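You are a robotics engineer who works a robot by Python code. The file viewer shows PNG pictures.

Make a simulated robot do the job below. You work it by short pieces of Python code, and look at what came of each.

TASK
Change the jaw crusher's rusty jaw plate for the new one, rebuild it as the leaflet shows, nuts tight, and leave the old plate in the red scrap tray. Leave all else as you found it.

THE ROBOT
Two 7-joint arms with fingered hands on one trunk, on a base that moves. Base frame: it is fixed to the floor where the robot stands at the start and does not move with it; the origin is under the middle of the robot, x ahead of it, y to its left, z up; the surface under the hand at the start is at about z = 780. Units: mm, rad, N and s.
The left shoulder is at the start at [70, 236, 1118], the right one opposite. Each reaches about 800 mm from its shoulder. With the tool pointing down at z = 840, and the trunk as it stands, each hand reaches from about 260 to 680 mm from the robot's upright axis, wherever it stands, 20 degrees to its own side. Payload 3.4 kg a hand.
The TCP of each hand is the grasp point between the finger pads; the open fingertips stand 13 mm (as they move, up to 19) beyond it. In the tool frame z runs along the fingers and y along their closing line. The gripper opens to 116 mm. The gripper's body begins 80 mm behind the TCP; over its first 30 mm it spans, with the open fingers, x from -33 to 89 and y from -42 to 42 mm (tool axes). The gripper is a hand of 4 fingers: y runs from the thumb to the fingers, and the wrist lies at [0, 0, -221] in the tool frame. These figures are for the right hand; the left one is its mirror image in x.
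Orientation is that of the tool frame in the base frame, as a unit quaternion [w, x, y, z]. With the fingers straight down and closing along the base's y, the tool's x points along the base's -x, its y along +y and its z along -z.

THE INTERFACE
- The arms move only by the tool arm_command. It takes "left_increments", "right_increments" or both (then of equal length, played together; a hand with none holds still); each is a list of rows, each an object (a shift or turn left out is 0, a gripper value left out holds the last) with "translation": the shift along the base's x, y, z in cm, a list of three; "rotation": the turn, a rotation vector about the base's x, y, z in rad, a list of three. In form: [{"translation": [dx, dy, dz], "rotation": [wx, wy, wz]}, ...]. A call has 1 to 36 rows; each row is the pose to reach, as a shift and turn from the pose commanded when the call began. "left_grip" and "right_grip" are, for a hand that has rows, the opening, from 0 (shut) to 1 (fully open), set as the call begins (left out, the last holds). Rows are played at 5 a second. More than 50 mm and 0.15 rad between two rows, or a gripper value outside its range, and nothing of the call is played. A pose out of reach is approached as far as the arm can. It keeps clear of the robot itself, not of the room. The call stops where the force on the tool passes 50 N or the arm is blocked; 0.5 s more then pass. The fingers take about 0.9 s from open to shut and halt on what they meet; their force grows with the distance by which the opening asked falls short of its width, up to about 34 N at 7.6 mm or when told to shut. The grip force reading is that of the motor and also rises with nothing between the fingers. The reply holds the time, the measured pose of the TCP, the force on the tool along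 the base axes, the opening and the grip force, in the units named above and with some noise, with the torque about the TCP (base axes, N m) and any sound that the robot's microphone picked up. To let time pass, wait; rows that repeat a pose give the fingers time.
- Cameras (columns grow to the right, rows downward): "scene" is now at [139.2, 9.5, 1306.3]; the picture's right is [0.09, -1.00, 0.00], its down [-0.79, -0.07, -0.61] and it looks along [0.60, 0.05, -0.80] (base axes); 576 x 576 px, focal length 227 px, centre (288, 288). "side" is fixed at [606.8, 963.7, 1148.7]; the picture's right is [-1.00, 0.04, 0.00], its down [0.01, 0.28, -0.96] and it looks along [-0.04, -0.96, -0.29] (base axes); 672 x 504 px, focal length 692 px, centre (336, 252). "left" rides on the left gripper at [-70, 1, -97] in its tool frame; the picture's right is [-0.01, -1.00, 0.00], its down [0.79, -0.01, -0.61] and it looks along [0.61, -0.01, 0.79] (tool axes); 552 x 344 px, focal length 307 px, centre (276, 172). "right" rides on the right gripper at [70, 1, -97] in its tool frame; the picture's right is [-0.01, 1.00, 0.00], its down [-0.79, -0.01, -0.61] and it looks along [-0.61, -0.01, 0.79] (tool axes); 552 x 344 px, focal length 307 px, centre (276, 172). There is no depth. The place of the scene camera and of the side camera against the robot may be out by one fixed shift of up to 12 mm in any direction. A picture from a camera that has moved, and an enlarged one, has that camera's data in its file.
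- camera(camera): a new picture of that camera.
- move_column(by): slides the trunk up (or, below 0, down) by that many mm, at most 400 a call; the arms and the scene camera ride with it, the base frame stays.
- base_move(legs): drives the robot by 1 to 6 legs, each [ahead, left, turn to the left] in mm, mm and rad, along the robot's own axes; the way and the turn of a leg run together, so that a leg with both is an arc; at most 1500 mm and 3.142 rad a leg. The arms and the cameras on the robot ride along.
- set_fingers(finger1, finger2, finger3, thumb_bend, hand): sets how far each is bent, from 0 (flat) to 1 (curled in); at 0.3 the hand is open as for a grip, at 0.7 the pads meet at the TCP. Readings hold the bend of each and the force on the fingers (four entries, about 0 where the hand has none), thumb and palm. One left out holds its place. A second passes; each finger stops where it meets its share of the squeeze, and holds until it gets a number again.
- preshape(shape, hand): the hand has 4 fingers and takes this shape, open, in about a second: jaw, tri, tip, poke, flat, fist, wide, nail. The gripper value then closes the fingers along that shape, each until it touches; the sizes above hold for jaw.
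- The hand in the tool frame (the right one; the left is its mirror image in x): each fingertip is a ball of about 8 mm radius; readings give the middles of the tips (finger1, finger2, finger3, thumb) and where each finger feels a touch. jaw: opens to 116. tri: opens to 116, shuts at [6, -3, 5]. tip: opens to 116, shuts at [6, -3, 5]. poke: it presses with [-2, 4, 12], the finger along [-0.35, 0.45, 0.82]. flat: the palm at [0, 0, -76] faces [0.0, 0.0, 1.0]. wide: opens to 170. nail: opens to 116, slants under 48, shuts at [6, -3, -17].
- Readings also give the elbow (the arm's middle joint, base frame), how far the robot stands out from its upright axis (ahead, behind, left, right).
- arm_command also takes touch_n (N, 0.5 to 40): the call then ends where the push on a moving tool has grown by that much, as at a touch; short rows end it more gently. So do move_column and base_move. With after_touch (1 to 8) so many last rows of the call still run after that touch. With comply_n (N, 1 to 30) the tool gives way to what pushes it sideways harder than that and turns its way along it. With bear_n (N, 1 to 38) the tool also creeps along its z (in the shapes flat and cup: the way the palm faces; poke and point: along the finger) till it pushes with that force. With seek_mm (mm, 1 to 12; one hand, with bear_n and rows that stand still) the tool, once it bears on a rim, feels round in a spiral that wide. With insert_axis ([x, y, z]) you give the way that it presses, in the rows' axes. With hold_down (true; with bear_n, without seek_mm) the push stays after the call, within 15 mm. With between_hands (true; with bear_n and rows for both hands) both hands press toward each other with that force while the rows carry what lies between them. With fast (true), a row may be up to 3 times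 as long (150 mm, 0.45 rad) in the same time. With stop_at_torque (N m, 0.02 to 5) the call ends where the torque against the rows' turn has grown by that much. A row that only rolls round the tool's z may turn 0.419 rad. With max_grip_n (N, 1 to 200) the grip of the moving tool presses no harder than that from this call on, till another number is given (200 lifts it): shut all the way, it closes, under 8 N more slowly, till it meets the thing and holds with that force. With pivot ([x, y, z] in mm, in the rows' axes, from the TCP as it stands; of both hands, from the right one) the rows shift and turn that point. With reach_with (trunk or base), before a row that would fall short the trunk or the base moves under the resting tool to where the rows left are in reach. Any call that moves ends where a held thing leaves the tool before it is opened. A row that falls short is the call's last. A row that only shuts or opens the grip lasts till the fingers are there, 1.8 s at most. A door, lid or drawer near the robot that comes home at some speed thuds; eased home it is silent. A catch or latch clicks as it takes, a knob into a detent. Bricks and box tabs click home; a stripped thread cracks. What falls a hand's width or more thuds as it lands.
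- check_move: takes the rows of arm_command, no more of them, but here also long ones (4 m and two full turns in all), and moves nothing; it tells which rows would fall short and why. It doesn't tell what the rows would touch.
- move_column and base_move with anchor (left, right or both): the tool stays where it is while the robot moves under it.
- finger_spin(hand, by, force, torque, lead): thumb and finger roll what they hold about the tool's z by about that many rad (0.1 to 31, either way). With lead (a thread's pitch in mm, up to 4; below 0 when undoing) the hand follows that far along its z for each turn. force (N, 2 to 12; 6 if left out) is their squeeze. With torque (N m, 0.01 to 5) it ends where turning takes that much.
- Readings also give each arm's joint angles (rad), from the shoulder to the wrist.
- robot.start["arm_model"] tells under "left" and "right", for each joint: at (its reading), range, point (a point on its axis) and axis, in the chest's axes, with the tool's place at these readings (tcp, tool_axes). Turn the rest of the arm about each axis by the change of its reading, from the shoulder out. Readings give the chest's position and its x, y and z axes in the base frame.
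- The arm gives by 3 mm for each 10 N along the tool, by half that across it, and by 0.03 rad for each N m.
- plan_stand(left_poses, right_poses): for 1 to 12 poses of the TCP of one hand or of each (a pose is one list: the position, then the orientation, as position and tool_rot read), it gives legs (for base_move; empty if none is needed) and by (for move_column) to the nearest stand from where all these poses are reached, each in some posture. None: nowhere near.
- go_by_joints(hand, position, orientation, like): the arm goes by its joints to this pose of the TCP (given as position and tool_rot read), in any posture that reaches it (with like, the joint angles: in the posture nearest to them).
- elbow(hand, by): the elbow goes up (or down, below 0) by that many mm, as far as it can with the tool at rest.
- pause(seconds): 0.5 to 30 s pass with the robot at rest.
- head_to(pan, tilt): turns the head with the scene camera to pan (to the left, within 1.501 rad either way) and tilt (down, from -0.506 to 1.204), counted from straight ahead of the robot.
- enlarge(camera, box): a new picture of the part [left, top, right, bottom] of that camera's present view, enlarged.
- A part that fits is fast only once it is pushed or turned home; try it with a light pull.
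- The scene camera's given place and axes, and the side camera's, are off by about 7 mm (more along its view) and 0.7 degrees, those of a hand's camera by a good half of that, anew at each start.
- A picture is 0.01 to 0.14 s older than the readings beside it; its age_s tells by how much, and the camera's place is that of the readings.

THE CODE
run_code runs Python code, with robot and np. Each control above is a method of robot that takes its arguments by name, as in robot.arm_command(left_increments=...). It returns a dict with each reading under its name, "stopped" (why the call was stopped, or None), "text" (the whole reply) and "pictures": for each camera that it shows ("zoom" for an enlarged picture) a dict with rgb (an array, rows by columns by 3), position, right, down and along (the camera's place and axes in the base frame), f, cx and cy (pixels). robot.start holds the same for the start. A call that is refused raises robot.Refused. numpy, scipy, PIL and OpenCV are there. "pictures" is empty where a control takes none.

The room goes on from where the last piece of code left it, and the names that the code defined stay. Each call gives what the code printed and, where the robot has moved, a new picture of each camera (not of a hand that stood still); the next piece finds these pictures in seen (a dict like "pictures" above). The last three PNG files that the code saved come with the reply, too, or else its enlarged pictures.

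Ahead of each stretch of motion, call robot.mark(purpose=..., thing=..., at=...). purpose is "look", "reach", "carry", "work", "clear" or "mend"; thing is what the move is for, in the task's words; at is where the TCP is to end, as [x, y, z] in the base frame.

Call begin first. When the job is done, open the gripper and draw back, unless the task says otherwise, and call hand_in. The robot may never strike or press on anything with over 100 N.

Request:
begin()

```text
The code runs in /workdir/runs/start0.
time: 0.0
left_position: [385.5, 416.7, 1049.1]
left_tool_rot: [0.0, 0.0, 1.0, 0.001]
left_contact_force: [0.1, 0.0, -0.9]
left_ft_torque: [0.0, 0.02, 0.02]
left_finger_gap: 116.0
left_finger_force: 0.1
left_shape: jaw
left_bend: [0.3, 0.3, 0.3, 0.3]
left_finger forces: [0.1, 0.1, 0.0, 0.0, 0.0, 0.1]
left_fingertips: [[-19.8, 66.4, 3.9], [18.4, 66.8, 5.0], [18.5, -66.2, 5.2], [-18.6, -66.5, 4.6]]
left_joint angles: [0.101, 2.244, -0.051, 1.855, -0.906, 1.454, -1.379]
left_elbow: [79.9, 450.5, 1288.3]
right_position: [285.0, 15.1, 962.4]
right_tool_rot: [-0.001, 0.0, 1.0, 0.0]
right_contact_force: [0.1, 0.8, -1.2]
right_ft_torque: [-0.01, 0.04, 0.02]
right_finger_gap: 115.9
right_finger_force: 0.1
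right_shape: jaw
right_bend: [0.3, 0.3, 0.3, 0.3]
right_finger forces: [0.0, 0.0, 0.1, 0.1, 0.1, 0.1]
right_fingertips: [[18.4, 66.2, 5.2], [-19.3, 66.2, 5.6], [-19.0, -65.6, 4.8], [19.4, -66.3, 4.7]]
right_joint angles: [1.628, 0.271, -1.391, 2.114, 1.721, -1.709, 0.288]
right_elbow: [342.9, -280.9, 1136.1]
trunk travel left (down, up): [-625.0, 315.0]
robot x, y, heading: [-1.5, 0.0, 0.003]
stands out: [482.0, 263.0, 523.0, 343.0]
chest position: [1.2, 1.3, 1119.0]
chest axes: [[1.0, 0.0, -0.0021], [0.0, 1.0, -0.0013], [0.0021, 0.0013, 1.0]]
head pan, tilt: [0.089, 0.918]
at 0 s; pictures: scene, right, left, side
```

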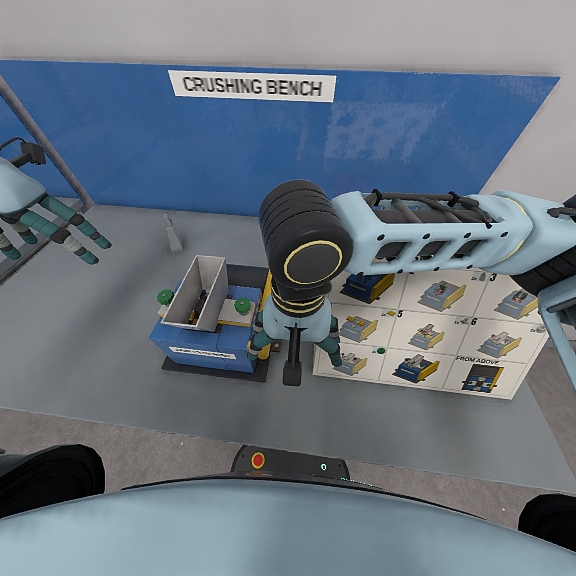

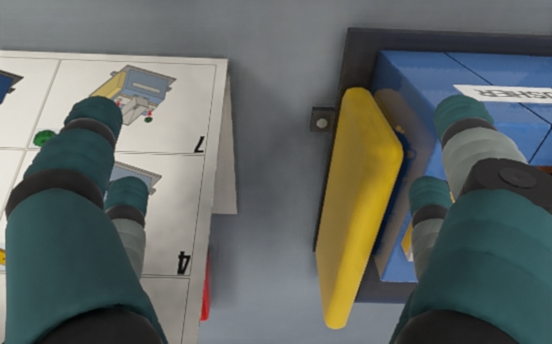

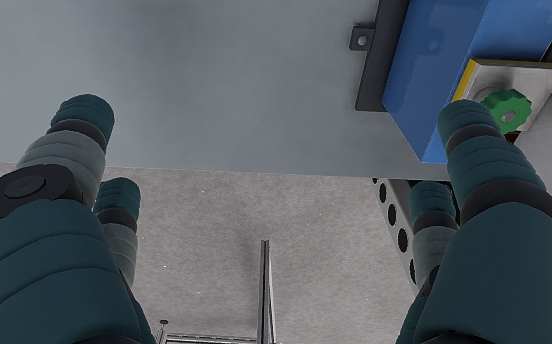

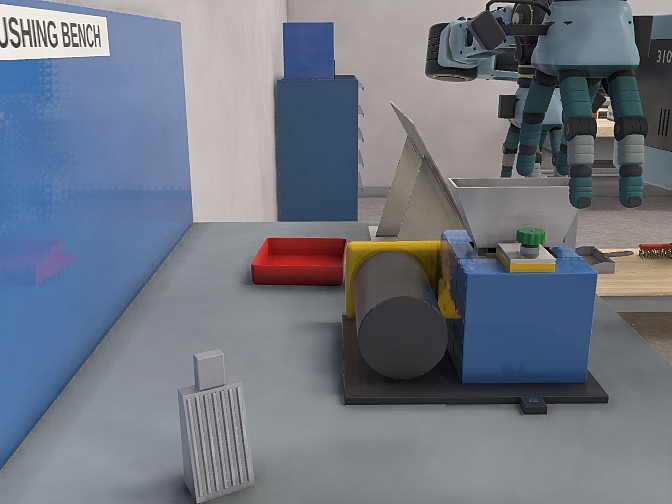

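```python
from PIL import Image
import os
print(robot.start.keys())
print(robot.start['arm_model'])
for k,v in robot.start['pictures'].items():
    print(k,{a:b for a,b in v.items() if a!='rgb'})
def zoom(cam,box,name=None):
    r=robot.enlarge(camera=cam,box=box)
    p=r['pictures']['zoom']
    if name: Image.fromarray(p['rgb']).save(name)
    return p
z1=zoom('scene',[310,260,550,410],'a.png')
z2=zoom('scene',[140,240,290,390],'b.png')
z3=zoom('side',[420,160,620,320],'c.png')
print(z1['rgb'].shape)
```

```text
dict_keys(['stopped', 'text', 'time', 'left_position', 'left_tool_rot', 'left_contact_force', 'left_ft_torque', 'left_finger_gap', 'left_finger_force', 'left_shape', 'left_bend', 'left_finger forces', 'left_fingertips', 'left_joint angles', 'left_elbow', 'right_position', 'right_tool_rot', 'right_contact_force', 'right_ft_torque', 'right_finger_gap', 'right_finger_force', 'right_shape', 'right_bend', 'right_finger forces', 'right_fingertips', 'right_joint angles', 'right_elbow', 'trunk travel left (down, up)', 'robot x, y, heading', 'stands out', 'chest position', 'chest axes', 'head pan, tilt', 'pictures', 'arm_model'])
{'left': {'at': [0.10071, 2.24484, -0.05114, 1.85511, -0.90652, 1.45316, -1.37933], 'range': [[-1.15192, 2.96706], [-0.40143, 2.56563], [-2.56563, 2.56563], [0.03491, 2.51327], [-2.86234, 2.86234], [-2.00713, 2.00713], [-3.00197, 3.00197]], 'point': [[67.7, 167.7, 0.5], [67.7, 234.6, 0.5], [62.4, 298.6, 51.6], [78.8, 449.0, 172.4], [179.8, 452.4, 179.0], [381.1, 413.5, 155.4], [381.3, 413.6, 100.4]], 'axis': [[0.0, -1.0, -0.0013], [0.9947, -0.0001, 0.1027], [0.0641, -0.7805, -0.6219], [0.0292, 0.6244, -0.7806], [-0.9754, 0.1884, 0.1142], [0.1899, 0.9818, 0.0026], [-0.0036, -0.0019, 1.0]], 'slides': [False, False, False, False, False, False, False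], 'tcp': [381.9, 413.9, -66.0], 'tool_axes': [[-1.0, -0.0003, -0.0036], [-0.0003, 1.0, 0.0019], [0.0036, 0.0019, -1.0]]}, 'right': {'at': [1.62909, 0.2707, -1.39033, 2.11412, 1.72037, -1.7085, 0.28746], 'range': [[-1.15192, 2.96706], [-0.40143, 2.56563], [-2.56563, 2.56563], [0.03491, 2.51327], [-2.86234, 2.86234], [-2.00713, 2.00713], [-3.00197, 3.00197]], 'point': [[67.7, -170.7, 0.0], [67.7, -237.6, -0.1], [146.6, -259.5, 4.6], [338.0, -283.6, 21.3], [337.9, -183.9, 39.1], [279.8, 12.1, 67.6], [279.9, 12.2, 12.6]], 'axis': [[0.0, -1.0, -0.0013], [0.0603, 0.0013, -0.9982], [0.9618, -0.2675, 0.0577], [-0.1072, -0.1743, 0.9788], [-0.2818, 0.9495, 0.1382], [0.9588, 0.2841, 0.0033], [0.0029, 0.0019, -1.0]], 'slides': [False, False, False, False, False, False, False], 'tcp': [280.4, 12.5, -153.8], 'tool_axes': [[-1.0, -0.0006, -0.0029], [-0.0007, 1.0, 0.0019], [0.0029, 0.0019, -1.0]]}}
scene {'position': array([ 139.2,    9.5, 1306.3]), 'right': array([ 0.0886, -0.9961,  0.0012]), 'down': array([-0.7921, -0.0712, -0.6062]), 'along': array([ 0.6039,  0.0528, -0.7953]), 'f': 227.2, 'cx': 288.0, 'cy': 288.0, 'age_s': 0.025}
right {'position': array([ 215.4,   13.9, 1060.3]), 'right': array([ 0.0085,  1.    , -0.0013]), 'down': array([ 0.7946, -0.0059,  0.6071]), 'along': array([ 0.607 , -0.0063, -0.7946]), 'f': 306.9, 'cx': 276.0, 'cy': 172.0, 'age_s': 0.04}
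left {'position': array([ 456.3,  418.3, 1147.9]), 'right': array([ 1.14e-02, -1.00e+00, -2.00e-04]), 'down': array([-0.7945, -0.0091,  0.6072]), 'along': array([-0.6072, -0.0068, -0.7945]), 'f': 306.9, 'cx': 276.0, 'cy': 172.0, 'age_s': 0.053}
side {'position': array([ 606.8,  963.7, 1148.7]), 'right': array([-0.9991,  0.0416,  0.    ]), 'down': array([ 0.0119,  0.285 , -0.9585]), 'along': array([-0.0399, -0.9576, -0.2852]), 'f': 692.4, 'cx': 336.0, 'cy': 252.0, 'age_s': 0.024}
(576, 576, 3)
at 0 s; pictures: a.png, b.png, c.png
```

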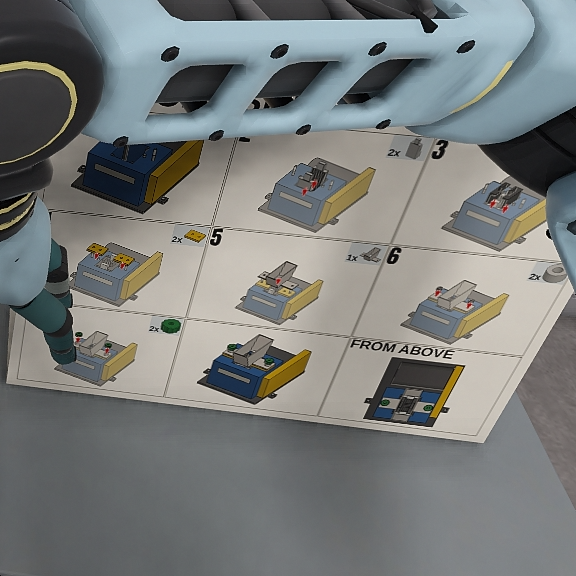

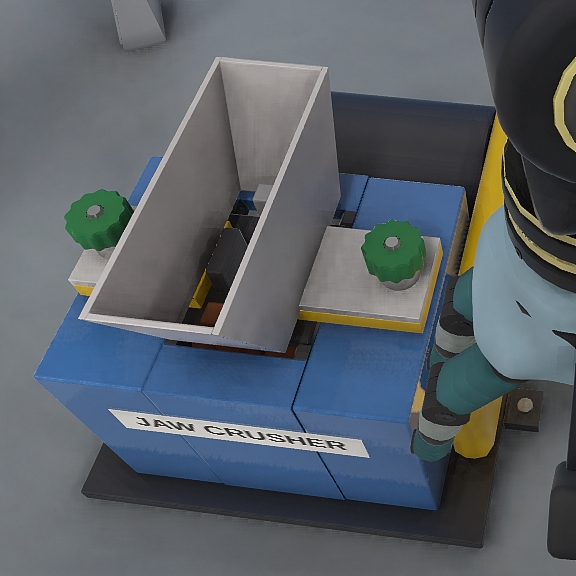

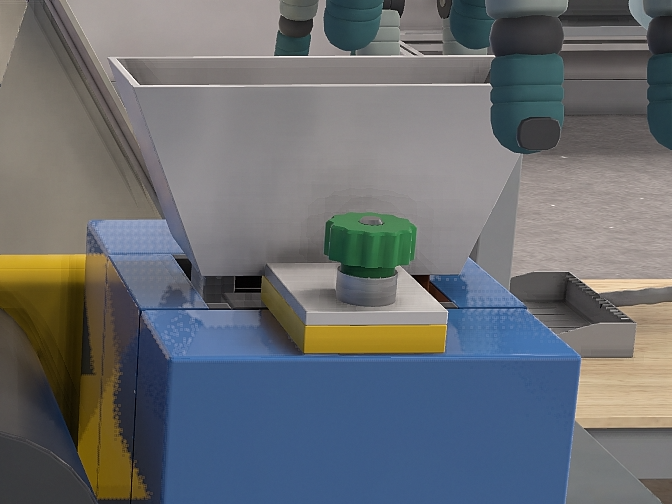

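```python
z1=zoom('scene',[410,265,490,345],'a.png')
z2=zoom('scene',[470,265,550,345],'b.png')
z3=zoom('scene',[330,265,410,345],'c.png')
```

```text
at 0 s; pictures: a.png, b.png, c.png
```

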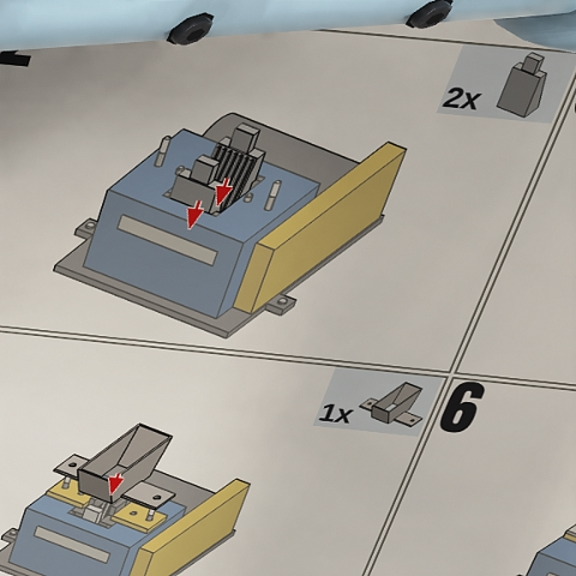

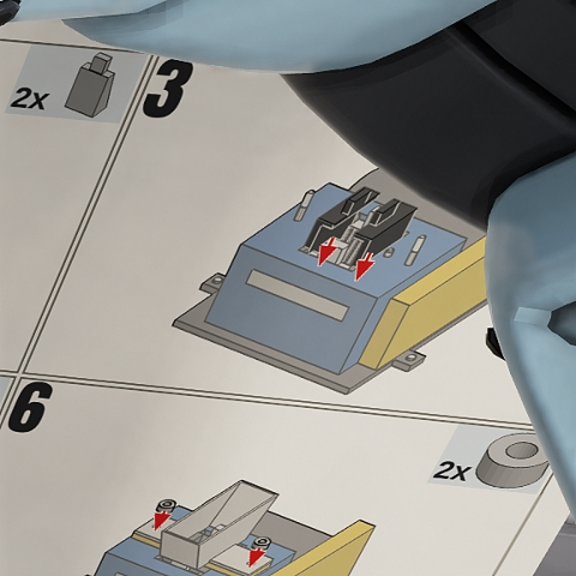

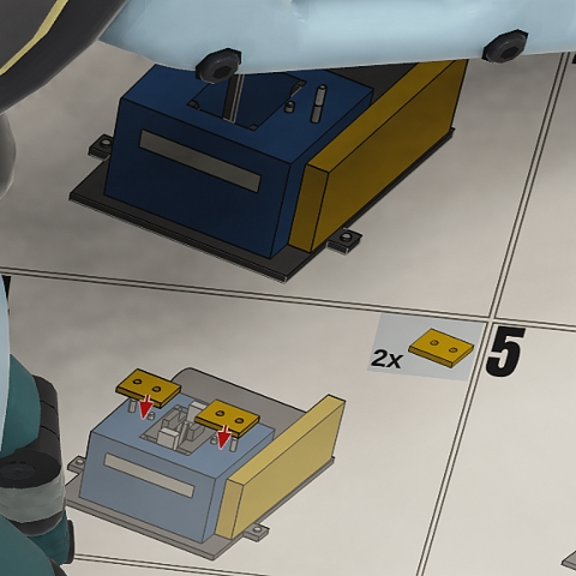

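```python
z1=zoom('scene',[390,315,470,395],'a.png')
z2=zoom('scene',[450,320,530,400],'b.png')
z3=zoom('scene',[320,310,400,390],'c.png')
```

```text
at 0 s; pictures: a.png, b.png, c.png
```

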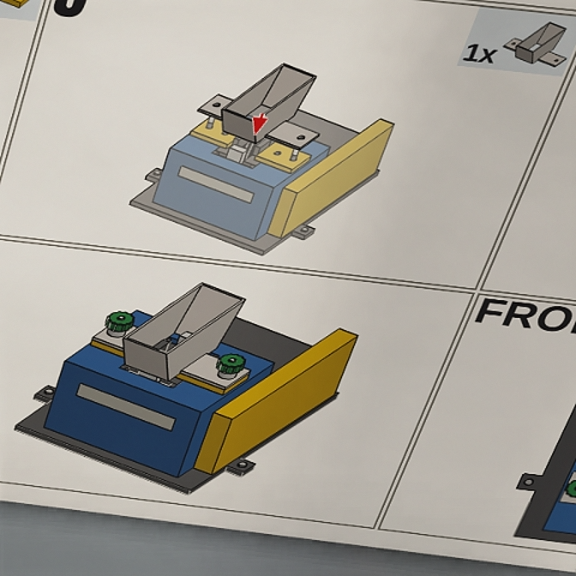

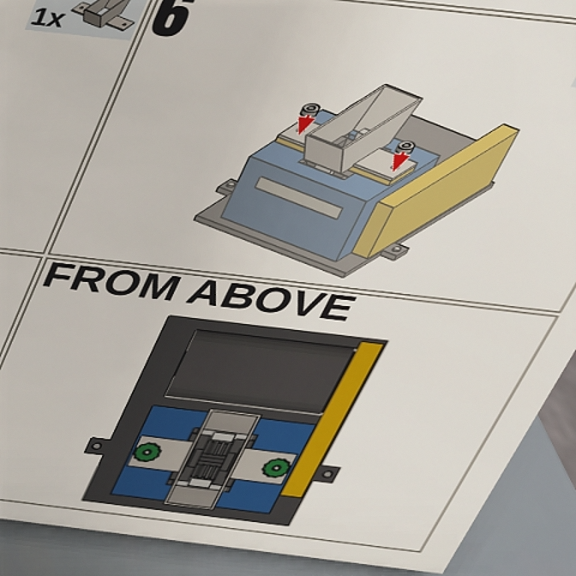

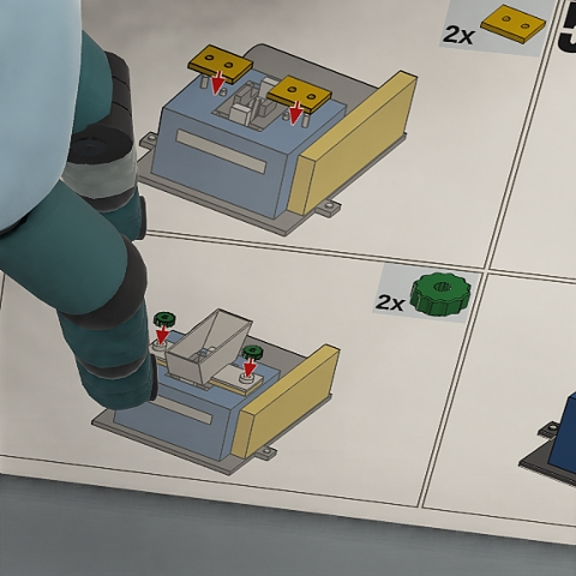

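```python
import numpy as np, cv2
from scipy.spatial.transform import Rotation as R
np.set_printoptions(precision=1,suppress=True,linewidth=160)
def ray(p,u,v):
    d=np.array(p['along'])+np.array(p['right'])*(u-p['cx'])/p['f']+np.array(p['down'])*(v-p['cy'])/p['f']
    return np.array(p['position'],float),d/np.linalg.norm(d)
def onz(p,u,v,z):
    o,d=ray(p,u,v); return o+d*(z-o[2])/d[2]
def tri(*obs):
    A=np.zeros((3,3));b=np.zeros(3);rs=[]
    for p,u,v in obs:
        o,d=ray(p,u,v);M=np.eye(3)-np.outer(d,d);A+=M;b+=M@o;rs.append((o,M))
    x=np.linalg.solve(A,b)
    return x,[round(float(np.linalg.norm(M@(x-o))),1) for o,M in rs]
def proj(p,X):
    d=np.array(X,float)-p['position']; z=d@p['along']
    return np.array([p['cx']+p['f']*(d@p['right'])/z,p['cy']+p['f']*(d@p['down'])/z])
S1=zoom('scene',[145,250,235,340],'a.png')
S2=zoom('scene',[195,270,285,360],'b.png')
D1=zoom('side',[470,200,590,290],'c.png')
for p in (S1,S2,D1): print({a:b for a,b in p.items() if a!='rgb'})
```

```text
{'position': array([ 139.2,    9.5, 1306.3]), 'right': array([ 0.1, -1. ,  0. ]), 'down': array([-0.8, -0.1, -0.6]), 'along': array([ 0.6,  0.1, -0.8]), 'f': 1454.4, 'cx': 915.2, 'cy': 243.2, 'age_s': 0.025}
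{'position': array([ 139.2,    9.5, 1306.3]), 'right': array([ 0.1, -1. ,  0. ]), 'down': array([-0.8, -0.1, -0.6]), 'along': array([ 0.6,  0.1, -0.8]), 'f': 1454.4, 'cx': 595.2, 'cy': 115.2, 'age_s': 0.025}
{'position': array([ 606.8,  963.7, 1148.7]), 'right': array([-1.,  0.,  0.]), 'down': array([ 0. ,  0.3, -1. ]), 'along': array([-0. , -1. , -0.3]), 'f': 3877.2, 'cx': -750.4, 'cy': 291.2, 'age_s': 0.024}
at 0 s; pictures: a.png, b.png, c.png
```

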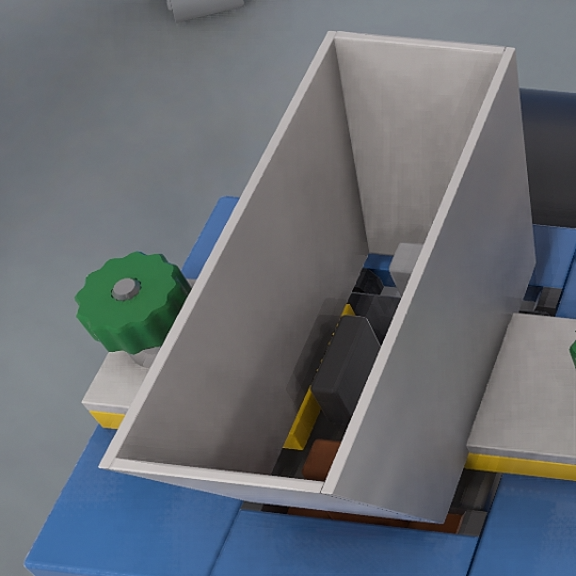

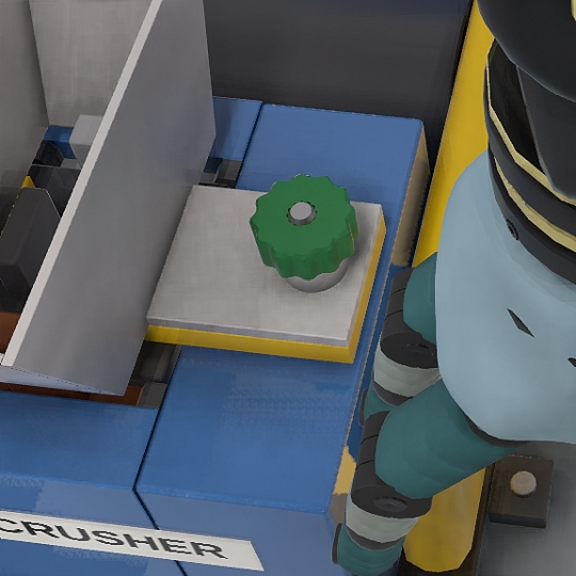

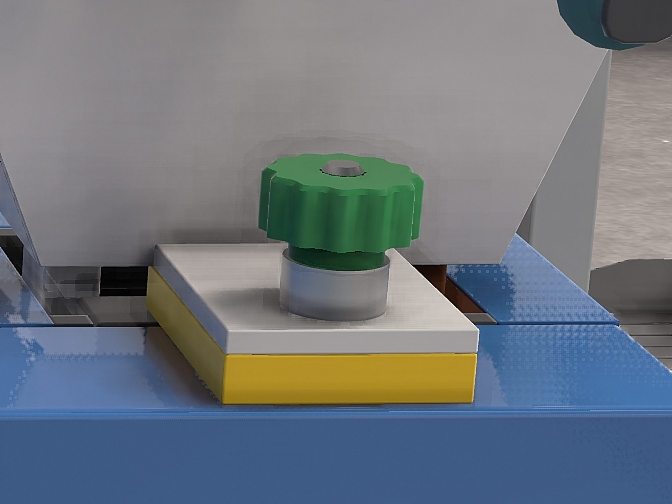

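```python
L1=zoom('left',[432,50,552,150],'a.png')
L2=zoom('left',[320,0,440,120],'b.png')
R1=zoom('right',[290,20,410,140],'c.png')
for p in (L1,L2,R1): print({a:b for a,b in p.items() if a!='rgb'},p['rgb'].shape)
```

```text
{'position': array([ 456.3,  418.3, 1147.9]), 'right': array([ 0., -1., -0.]), 'down': array([-0.8, -0. ,  0.6]), 'along': array([-0.6, -0. , -0.8]), 'f': 1055.7, 'cx': -397.4, 'cy': 419.7, 'age_s': 0.053} (344, 552, 3)
{'position': array([ 456.3,  418.3, 1147.9]), 'right': array([ 0., -1., -0.]), 'down': array([-0.8, -0. ,  0.6]), 'along': array([-0.6, -0. , -0.8]), 'f': 879.7, 'cx': -22.1, 'cy': 493.1, 'age_s': 0.053} (344, 552, 3)
{'position': array([ 215.4,   13.9, 1060.3]), 'right': array([ 0.,  1., -0.]), 'down': array([ 0.8, -0. ,  0.6]), 'along': array([ 0.6, -0. , -0.8]), 'f': 879.7, 'cx': 63.9, 'cy': 435.7, 'age_s': 0.04} (344, 552, 3)
at 0 s; pictures: a.png, b.png, c.png
```

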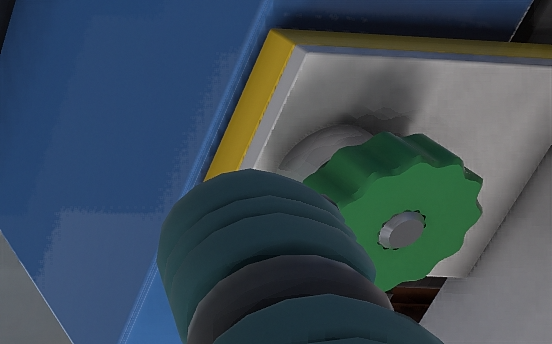

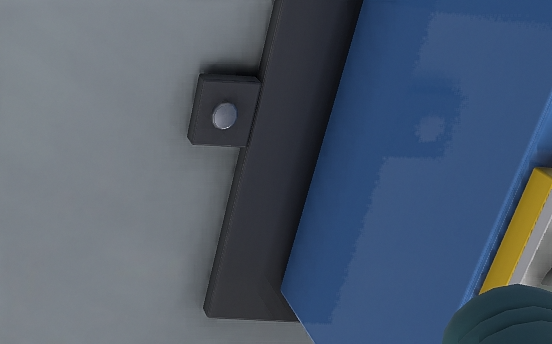

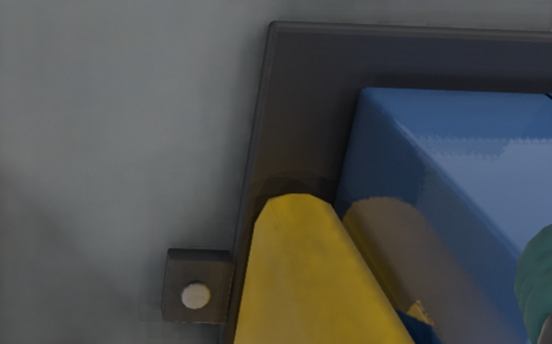

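```python
N1=zoom('scene',[150,205,200,260],'a.png')
N2=zoom('side',[130,340,330,504],'b.png')
T1=zoom('side',[230,190,430,340],'c.png')
for p in (N1,N2,T1): print({a:b for a,b in p.items() if a!='rgb'},p['rgb'].shape)
```

```text
{'position': array([ 139.2,    9.5, 1306.3]), 'right': array([ 0.1, -1. ,  0. ]), 'down': array([-0.8, -0.1, -0.6]), 'along': array([ 0.6,  0.1, -0.8]), 'f': 2379.9, 'cx': 1471.4, 'cy': 869.2, 'age_s': 0.025} (576, 576, 3)
{'position': array([ 606.8,  963.7, 1148.7]), 'right': array([-1.,  0.,  0.]), 'down': array([ 0. ,  0.3, -1. ]), 'along': array([-0. , -1. , -0.3]), 'f': 2127.8, 'cx': 661.8, 'cy': -270.4, 'age_s': 0.024} (504, 672, 3)
{'position': array([ 606.8,  963.7, 1148.7]), 'right': array([-1.,  0.,  0.]), 'down': array([ 0. ,  0.3, -1. ]), 'along': array([-0. , -1. , -0.3]), 'f': 2326.3, 'cx': 356.2, 'cy': 208.3, 'age_s': 0.024} (504, 672, 3)
at 0 s; pictures: a.png, b.png, c.png
```

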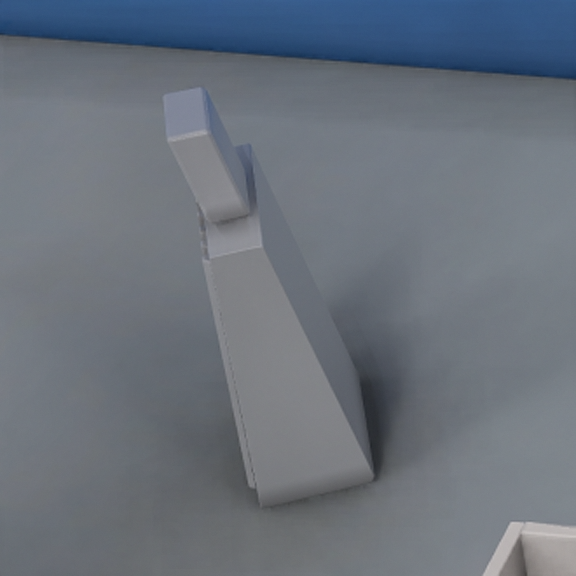

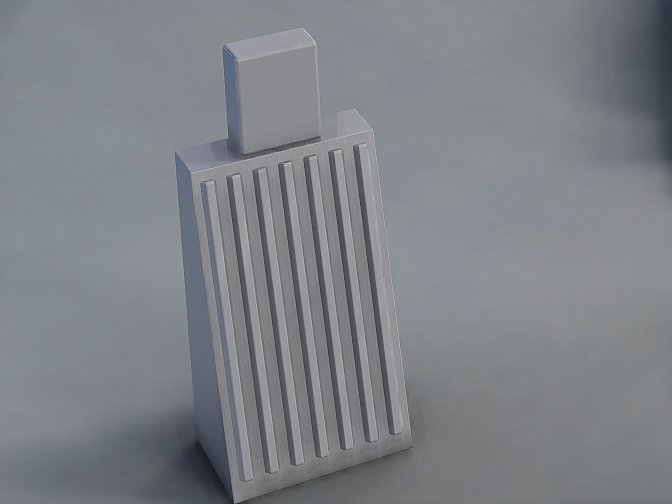

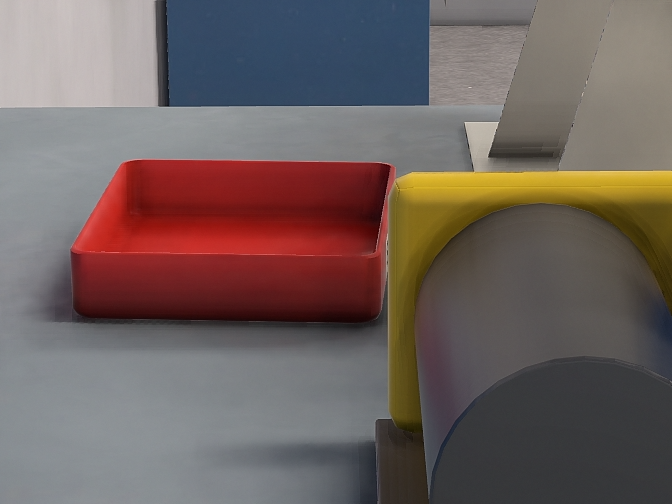

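```python
np.set_printoptions(precision=2,suppress=True,linewidth=160)
P0=robot.start['pictures']
print('left stud S,D',tri((S1,124,288),(D1,342,165)))
print('left stud S,L',tri((S1,124,288),(L1,404,231)))
print('left stud D,L',tri((D1,342,165),(L1,404,231)))
print('left stud all',tri((S1,124,288),(D1,342,165),(L1,404,231)))
print('flange near-left corner top',tri((S1,83,402),(D1,478,329)))
print('flange far-left corner top',tri((D1,226,330),(L1,305,52)))
print('right bolt',tri((S2,522,482),(R1,196,296)))
print('left bolt',tri((P0['side'],534,401),(L2,224,115)))
print('tab top',tri((N1,186,113),(N2,270,46)))
print('plate bottom corner',tri((N1,260,505),(N2,412,446)))
xs=tri((S1,124,288),(D1,342,165),(L1,404,231))[0]
print('right stud',onz(S2,301,212,xs[2]))
# hopper corners
print('hopper far-left',tri((S1,328,31),(P0['side'],457.6,185.3)))
for n,(u,v) in dict(fl=(328,31),fr=(515,47),nl=(100,468),nr=(333,493)).items():
    print(n,onz(S1,u,v,958))
for u,v in [(252,265),(343,265),(267,238),(347,238)]:
    print('tray',onz(P0['side'],u,v,810))
print(onz(T1,74,320,780),onz(T1,380,321,780))
for u,v in [(0,408),(515,470),(88,205),(260,218)]:
    print('table',onz(P0['scene'],u,v,780))
for u,v in [(313,375),(512,400)]:
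    print('leaflet',onz(P0['scene'],u,v,780))
```

```text
left stud S,D (array([367.34, 260.47, 960.68]), [2.5, 2.5])
left stud S,L (array([363.  , 260.39, 961.99]), [0.9, 0.9])
left stud D,L (array([366.56, 261.51, 962.7 ]), [3.6, 3.6])
left stud all (array([365.39, 260.24, 961.54]), [1.2, 4.2, 3.2])
flange near-left corner top (array([343.86, 275.42, 932.64]), [2.4, 2.4])
flange far-left corner top (array([391.02, 275.61, 934.09]), [3.3, 3.3])
right bolt (array([341.61,  52.18, 826.57]), [0.4, 0.4])
left bolt (array([370.22, 322.66, 792.52]), [2.3, 2.3])
tab top (array([690.18, 426.17, 897.65]), [2.4, 2.4])
plate bottom corner (array([653.86, 438.59, 778.13]), [3.0, 3.0])
right stud [359.14 112.43 961.54]
hopper far-left (array([438.65, 211.74, 999.16]), [2.0, 2.0])
fl [475.86 238.64 958.  ]
fr [474.09 173.68 958.  ]
nl [308.25 244.44 958.  ]
nr [306.55 179.53 958.  ]
tray [ 697.88 -105.69  810.  ]
tray [551.19 -99.59 810.  ]
tray [ 682.52 -269.07  810.  ]
tray [ 535.43 -262.95  810.  ]
[697.93 -92.63 780.  ] [551.72 -85.1  780.  ]
table [173.7  611.59 780.  ]
table [ 163.01 -401.55  780.  ]
table [885.55 884.37 780.  ]
table [862.94 180.27 780.  ]
leaflet [298.19 -33.57 780.  ]
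leaflet [ 284.04 -454.88  780.  ]
at 0 s; pictures: none, as the robot has not moved
```

```python
def onplane(p,u,v,ax,val):
    o,d=ray(p,u,v); return o+d*(val-o[ax])/d[ax]
print('leaflet top',onplane(P0['side'],392,102,1,-40))
for n,(u,v) in dict(fl=(328,31),fr=(515,47),nl=(100,468),nr=(333,493)).items():
    print(n,onz(S1,u,v,999))
Z=zoom('scene',[140,240,290,390])
for n,(u,v) in dict(nl=(36,377),nr=(415,412),fl=(152,157),fr=(465,186)).items():
    print('frame',n,onz(Z,u,v,918))
for u,v in [(164,96),(204,88),(209,131),(169,138)]: print('tab',onz(N1,u,v,897))
for u,v in [(223,44),(303,28),(317,43),(237,60)]: print('tab side',onz(N2,u,v,897))
for u,v in [(234,503),(412,446),(196,440)]: print('foot side',onz(N2,u,v,779))
for u,v in [(260,505),(375,477),(358,375)]: print('foot',onz(N1,u,v,779))
def q2R(q): return R.from_quat([q[1],q[2],q[3],q[0]])
def R2q(r):
    q=r.as_quat(); return [q[3],q[0],q[1],q[2]]
DOWN=q2R([0,0,1,0])
def ori(yaw,tilt=None):
    r=R.from_rotvec([0,0,np.radians(yaw)])*DOWN
    if tilt is not None: r=R.from_rotvec(tilt)*r
    return r
st=robot.start
def chk(hand,pos,rot):
    p0=np.array(st[hand+'_position']);r0=q2R(st[hand+'_tool_rot'])
    row=dict(translation=list((np.array(pos)-p0)/10),rotation=list((rot*r0.inv()).as_rotvec()))
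    return robot.check_move(**{hand+'_increments':[row]})['text']
print(chk('left',[365,260,960],ori(88)))
print(chk('left',[359,112,960],ori(88)))
print(chk('left',[690,426,890],ori(20)))
print(chk('left',[690,426,890],ori(20,np.radians(20)*np.array([0.34,-0.94,0]))))
print(chk('right',[600,-150,880],ori(0)))
print(chk('right',[325,187,940],ori(88)))
print(chk('left',[300,450,795],ori(88)))
print(chk('left',[500,450,795],ori(88)))
```

```text
leaflet top [ 485.01  -40.   1072.08]
fl [436.23 211.67 999.  ]
fr [434.67 154.36 999.  ]
nl [288.35 216.79 999.  ]
nr [286.85 159.52 999.  ]
frame nl [295.76 278.71 918.  ]
frame nr [294.59  94.68 918.  ]
frame fl [432.29 274.52 918.  ]
frame fr [427.7   92.65 918.  ]
tab [694.42 435.29 897.  ]
tab [699.18 425.44 897.  ]
tab [679.59 415.67 897.  ]
tab [675.42 425.57 897.  ]
tab side [705.81 418.78 897.  ]
tab side [684.92 409.07 897.  ]
tab side [679.85 419.21 897.  ]
tab side [700.4  429.23 897.  ]
foot side [703.25 460.5  779.  ]
foot side [656.3  436.72 779.  ]
foot side [718.46 431.3  779.  ]
foot [649.16 437.5  779.  ]
foot [664.73 406.08 779.  ]
foot [711.32 429.46 779.  ]
every row is in reach
left fingertips at the last pose, as now bent (base frame): [[299.0, 280.0, 956.0], [298.0, 242.0, 956.0], [430.0, 238.0, 956.0], [431.0, 276.0, 956.0]]
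every row is in reach
left fingertips at the last pose, as now bent (base frame): [[293.0, 132.0, 956.0], [292.0, 94.0, 956.0], [424.0, 90.0, 956.0], [425.0, 128.0, 956.0]]
left hand would fall short: row 1 (row 1: joint 1, 2 at its end (1 is at the shoulder); short by 100.0 mm and 0.105 rad; no clear posture reaches the last pose from here; it does with the base 200.0 mm ahead and 0.0 to the left; it does with the tool turned by [0.175, -0.489, 0.0] rad about the base axes; with reach_with the robot looks for a place from which the rows are in reach)
left fingertips at the last pose, as now bent (base frame): [[685.0, 494.0, 886.0], [649.0, 481.0, 886.0], [694.0, 357.0, 886.0], [730.0, 370.0, 886.0]]
left hand would fall short: row 1 (row 1: joint 1, 2 at its end (1 is at the shoulder); short by 34.0 mm and 0.052 rad; another posture of the arm reaches the last pose; with reach_with the robot looks for a place from which the rows are in reach)
left fingertips at the last pose, as now bent (base frame): [[685.0, 494.0, 893.0], [652.0, 482.0, 880.0], [697.0, 357.0, 880.0], [730.0, 370.0, 893.0]]
every row is in reach
right fingertips at the last pose, as now bent (base frame): [[579.0, -85.0, 876.0], [617.0, -85.0, 876.0], [617.0, -217.0, 876.0], [579.0, -217.0, 876.0]]
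every row is in reach
right fingertips at the last pose, as now bent (base frame): [[257.0, 169.0, 936.0], [258.0, 207.0, 936.0], [390.0, 203.0, 936.0], [389.0, 165.0, 936.0]]
every row is in reach
left fingertips at the last pose, as now bent (base frame): [[234.0, 470.0, 791.0], [233.0, 432.0, 791.0], [365.0, 428.0, 791.0], [366.0, 466.0, 791.0]]
every row is in reach
left fingertips at the last pose, as now bent (base frame): [[434.0, 470.0, 791.0], [433.0, 432.0, 791.0], [565.0, 428.0, 791.0], [566.0, 466.0, 791.0]]
at 0 s; pictures: scene, side, 020_zoom.png
```

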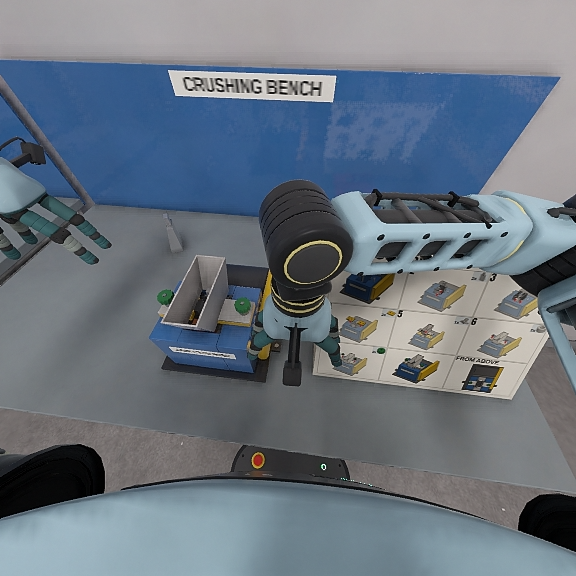

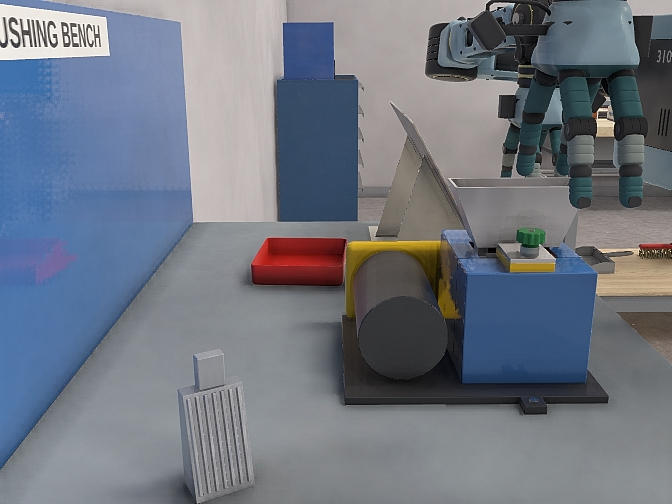

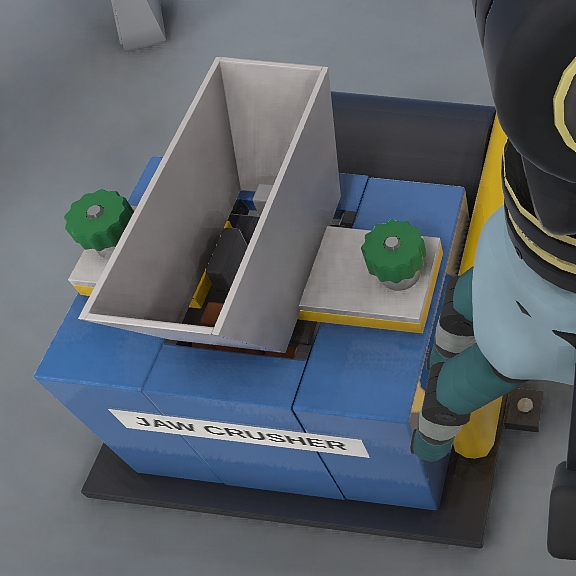

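```python
LOG=[]
def show(r,hands=('left',)):
    global st
    st=r; LOG.append(r)
    print('t',r['time'],'stopped:',r['stopped'])
    for h in hands:
        rot=q2R(r[h+'_tool_rot']); e=(rot*DOWN.inv()).as_rotvec()
        print(h,'pos',r[h+'_position'],'rot(deg)',np.degrees(e),'F',r[h+'_contact_force'],'T',r[h+'_ft_torque'],'gap',r[h+'_finger_gap'],'ff',r[h+'_finger_force'],r[h+'_finger forces'])
        print('   tips',r[h+'_fingertips'])
    known=('left_','right_','time','trunk travel','robot x','stands out','chest','head pan')
    for l in r['text'].split('\n'):
        if not l.startswith(known) or 'touch' in l or 'mean' in l: print('   >',l)
    return r
robot.mark(purpose='reach',thing='left nut',at=[365,260,960])
r=show(robot.preshape(shape='tip',hand='left'))
print(r['text'])
```

```text
t 0.9 stopped: None
left pos [385.8, 416.7, 1049.2] rot(deg) [0.   0.11 0.  ] F [-0.3, 1.0, -0.1] T [-0.01, -0.02, -0.03] gap 116.0 ff 0.0 [0.0, 0.1, 0.1, 0.0, 0.0, 0.0]
   tips [[-19.8, 66.4, 3.9], [18.4, 66.8, 5.0], [18.5, -66.2, 5.2], [-18.6, -66.5, 4.6]]
time: 0.9
left_position: [385.8, 416.7, 1049.2]
left_tool_rot: [-0.001, 0.0, 1.0, 0.0]
left_contact_force: [-0.3, 1.0, -0.1]
left_ft_torque: [-0.01, -0.02, -0.03]
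left_finger_gap: 116.0
left_finger_force: 0.0
left_shape: tip
left_bend: [0.3, 0.3, 0.3, 0.3]
left_finger forces: [0.0, 0.1, 0.1, 0.0, 0.0, 0.0]
left_fingertips: [[-19.8, 66.4, 3.9], [18.4, 66.8, 5.0], [18.5, -66.2, 5.2], [-18.6, -66.5, 4.6]]
left_joint angles: [0.098, 2.244, -0.049, 1.852, -0.906, 1.454, -1.381]
left_elbow: [81.8, 450.1, 1288.0]
right_position: [285.1, 15.0, 962.0]
right_tool_rot: [-0.001, 0.0, 1.0, -0.001]
right_contact_force: [0.4, -0.8, 0.3]
right_ft_torque: [-0.01, 0.01, 0.0]
right_finger_gap: 115.9
right_finger_force: 0.0
right_shape: jaw
right_bend: [0.3, 0.3, 0.3, 0.3]
right_finger forces: [0.0, 0.0, 0.1, 0.0, 0.0, 0.1]
right_fingertips: [[18.4, 66.2, 5.2], [-19.3, 66.2, 5.6], [-19.0, -65.6, 4.8], [19.4, -66.3, 4.7]]
right_joint angles: [1.628, 0.271, -1.391, 2.114, 1.721, -1.709, 0.286]
right_elbow: [342.9, -280.9, 1136.1]
trunk travel left (down, up): [-625.0, 315.0]
robot x, y, heading: [-1.5, 0.0, 0.003]
stands out: [482.0, 263.0, 523.0, 343.0]
chest position: [1.2, 1.3, 1119.0]
chest axes: [[1.0, 0.0, -0.0021], [0.0, 1.0, -0.0014], [0.0021, 0.0014, 1.0]]
head pan, tilt: [0.089, 0.918]
at 1 s; pictures: scene, side
```

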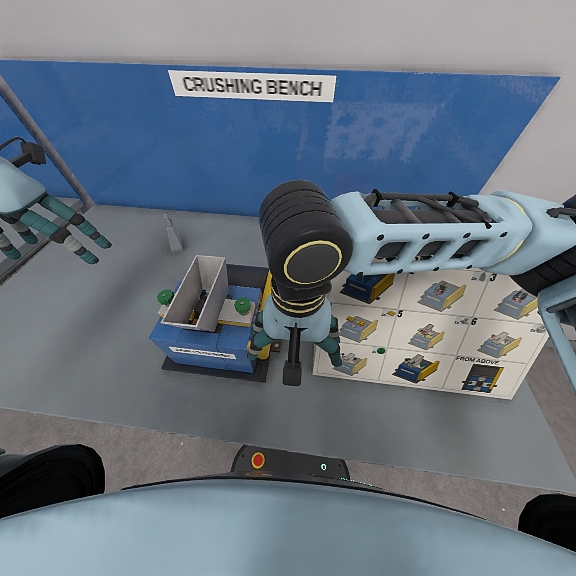

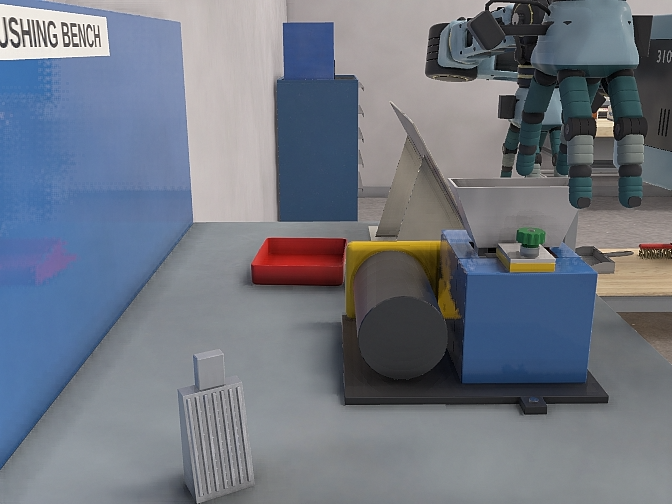

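```python
from scipy.spatial.transform import Slerp
cmd={'left':[np.array([385.6,416.7,1049.1]),DOWN],'right':[np.array([285.0,15.1,962.3]),DOWN]}
def sync(h,r=None):
    r=r or st
    cmd[h]=[np.array(r[h+'_position'],float),q2R(r[h+'_tool_rot'])]
def dense(h,wps,blend=25):
    pts=[cmd[h][0]]+[np.array(w[0],float) for w in wps]
    rots=[cmd[h][1]]
    for w in wps: rots.append(w[1] if len(w)>1 and w[1] is not None else rots[-1])
    n=len(pts)-1
    def lin(s):
        i=min(int(s),n-1);f=s-i
        return pts[i]*(1-f)+pts[i+1]*f
    sl=Slerp(np.arange(n+1),R.concatenate(rots))
    ss=np.linspace(0,n,n*200+1);P=np.array([lin(s) for s in ss])
    for i in range(1,n):
        la=np.linalg.norm(pts[i]-pts[i-1]);lb=np.linalg.norm(pts[i+1]-pts[i])
        b=wps[i-1][2] if len(wps[i-1])>2 else blend
        if la<1e-6 or lb<1e-6 or b<=0: continue
        fa=min(b/la,.5);fb=min(b/lb,.5)
        A=lin(i-fa);B=lin(i+fb)
        for k,s in enumerate(ss):
            if i-fa<s<i+fb:
                t=(s-(i-fa))/fa*.5 if s<i else .5+(s-i)/fb*.5
                P[k]=(1-t)**2*A+2*t*(1-t)*pts[i]+t*t*B
    return ss,P,sl
def plan(h,wps,v=40,w=0.13,n=None,blend=25,ease=True):
    ss,P,sl=dense(h,wps,blend);Q=sl(ss)
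    dp=np.linalg.norm(np.diff(P,axis=0),axis=1);dr=(Q[1:]*Q[:-1].inv()).magnitude()
    c=np.concatenate([[0],np.cumsum(np.maximum(np.maximum(dp/v,dr/w),1e-9))])
    if n is None: n=max(1,int(np.ceil(c[-1]+(2.0 if ease and c[-1]>1 else 0))))
    wt=np.ones(n)
    if ease and n>=3:
        wt[0]=.4;wt[-1]=.3
        if n>=5: wt[1]=.85;wt[-2]=.7
    u=np.cumsum(wt)/wt.sum()*c[-1]
    s=np.clip(np.interp(u,c,ss),0,ss[-1])
    return [(np.array([np.interp(x,ss,P[:,k]) for k in range(3)]),sl(x)) for x in s]
def torows(h,poses):
    p0,r0=cmd[h]
    return [dict(translation=[float(x) for x in (p-p0)/10],rotation=[float(x) for x in (r*r0.inv()).as_rotvec()]) for p,r in poses]
def play(poses,**kw):
    args={h+'_increments':torows(h,ps) for h,ps in poses.items()}
    r=robot.arm_command(**args,**kw)
    for h,ps in poses.items():
        if r['stopped'] or any(k in kw for k in('bear_n','comply_n','seek_mm')): sync(h,r)
        else: cmd[h]=[ps[-1][0].copy(),ps[-1][1]]
    return show(r,tuple(poses))
def go(h,wps,grip=None,v=40,w=0.13,n=None,blend=25,ease=True,hold=0,**kw):
    ps=plan(h,wps,v,w,n,blend,ease); ps+= [ps[-1]]*hold
    if grip is not None: kw[h+'_grip']=grip
    return play({h:ps},**kw)
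def check(h,wps,**k):
    return robot.check_move(**{h+'_increments':torows(h,plan(h,wps,**k))})['text']
YAW=88.0
pl=plan('left',[([365,266,1012],ori(YAW))])
pr=plan('right',[([235,-370,1050],ori(0))],n=len(pl))
c=robot.check_move(left_increments=torows('left',pl),right_increments=torows('right',pr))['text'];print(len(pl),c)
if 'every row is in reach' in c:
    robot.mark(purpose='reach',thing='left nut',at=[365,260,960])
    r=play({'left':pl,'right':pr},left_grip=0.5)
```

```text
14 right hand would fall short: row 6, 7, 8, 9, 10, 11, 12, 13, 14 (row 6: joint 4 at its end (1 is at the shoulder); short by 6.0 mm and 0.0 rad; another posture of the arm reaches the last pose; with reach_with the robot looks for a place from which the rows are in reach)
left fingertips at the last pose, as now bent (base frame): [[299.0, 286.0, 1008.0], [298.0, 248.0, 1008.0], [430.0, 244.0, 1008.0], [431.0, 282.0, 1008.0]]
right fingertips at the last pose, as now bent (base frame): [[214.0, -305.0, 1046.0], [252.0, -305.0, 1046.0], [252.0, -437.0, 1046.0], [214.0, -437.0, 1046.0]]
at 1 s; pictures: scene, side
```

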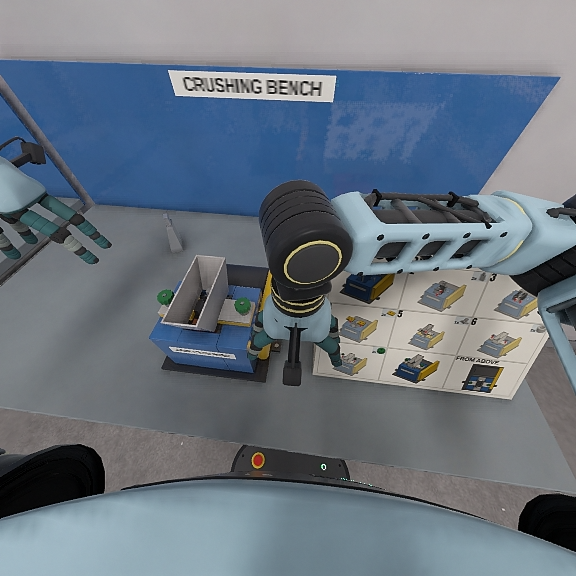

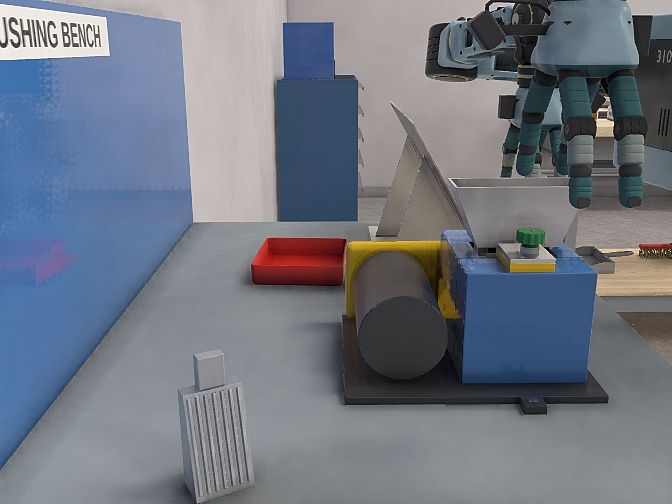

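```python
for tgt in ([285,-370,1050],[300,-350,1070],[270,-380,1090],[300,-300,1080]):
    pr=plan('right',[(tgt,ori(0))],n=len(pl))
    print(tgt,robot.check_move(right_increments=torows('right',pr))['text'].split('\n')[0])
```

```text
[285, -370, 1050] every row is in reach
[300, -350, 1070] right hand would fall short: row 13, 14 (row 13: joint 6 at its end (1 is at the shoulder); short by 20.0 mm and 0.0 rad; another posture of the arm reaches the last pose; with reach_with the robot looks for a place from which the rows are in reach)
[270, -380, 1090] right hand would fall short: row 11, 12, 13, 14 (row 11: joint 6 at its end (1 is at the shoulder); short by 19.0 mm and 0.0 rad; another posture of the arm reaches the last pose; with reach_with the robot looks for a place from which the rows are in reach)
[300, -300, 1080] every row is in reach
at 1 s; pictures: scene, side
```

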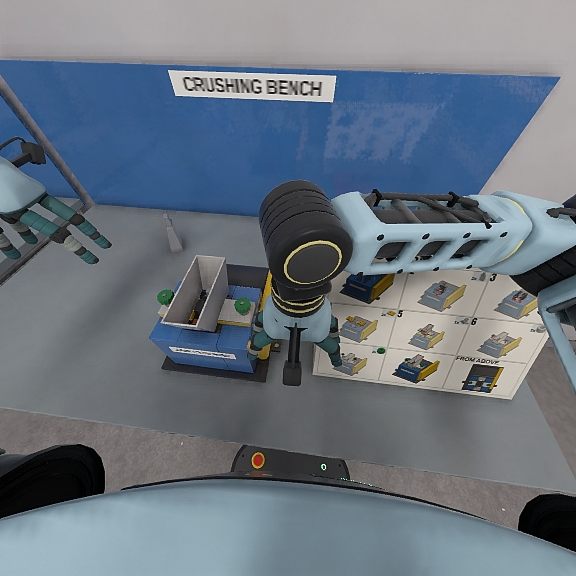

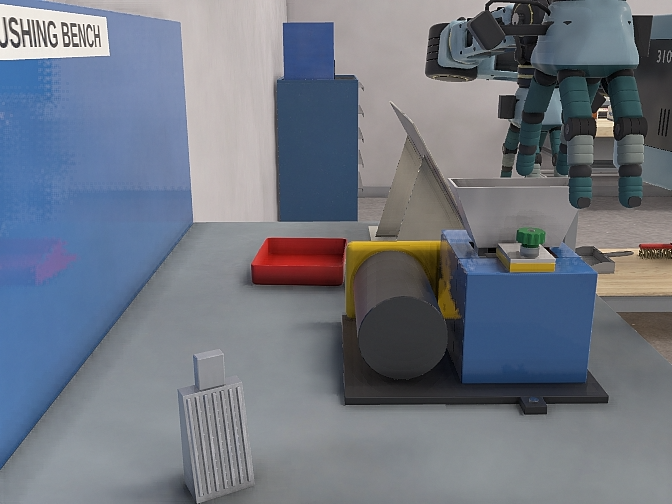

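```python
pr=plan('right',[([285,-370,1050],ori(0))],n=len(pl))
robot.mark(purpose='reach',thing='left nut',at=[365,260,960])
r=play({'left':pl,'right':pr},left_grip=0.5)
```

```text
t 4.9 stopped: None
left pos [362.9, 264.3, 1012.4] rot(deg) [ 0.13  0.13 87.89] F [0.3, 0.1, 0.0] T [0.0, 0.0, 0.02] gap 57.8 ff 0.0 [0.0, 0.0, 0.1, 0.0, 0.0, 0.0]
   tips [[-18.8, 37.2, 4.6], [19.4, 36.4, 4.8], [18.7, -36.4, 5.2], [-19.1, -37.4, 5.6]]
right pos [285.0, -369.4, 1051.5] rot(deg) [0.   0.11 0.  ] F [-1.1, -1.1, 0.5] T [-0.01, -0.02, 0.02] gap 115.9 ff 0.1 [0.1, 0.1, 0.1, 0.0, 0.0, 0.0]
   tips [[18.4, 66.2, 5.2], [-19.3, 66.2, 5.6], [-19.0, -65.6, 4.8], [19.4, -66.3, 4.7]]
   > left joints allow a turn about the tool's z of: [3.84, -2.443]
   > right joints allow a turn about the tool's z of: [3.84, -2.094]
at 5 s; pictures: scene, right, left, side
```

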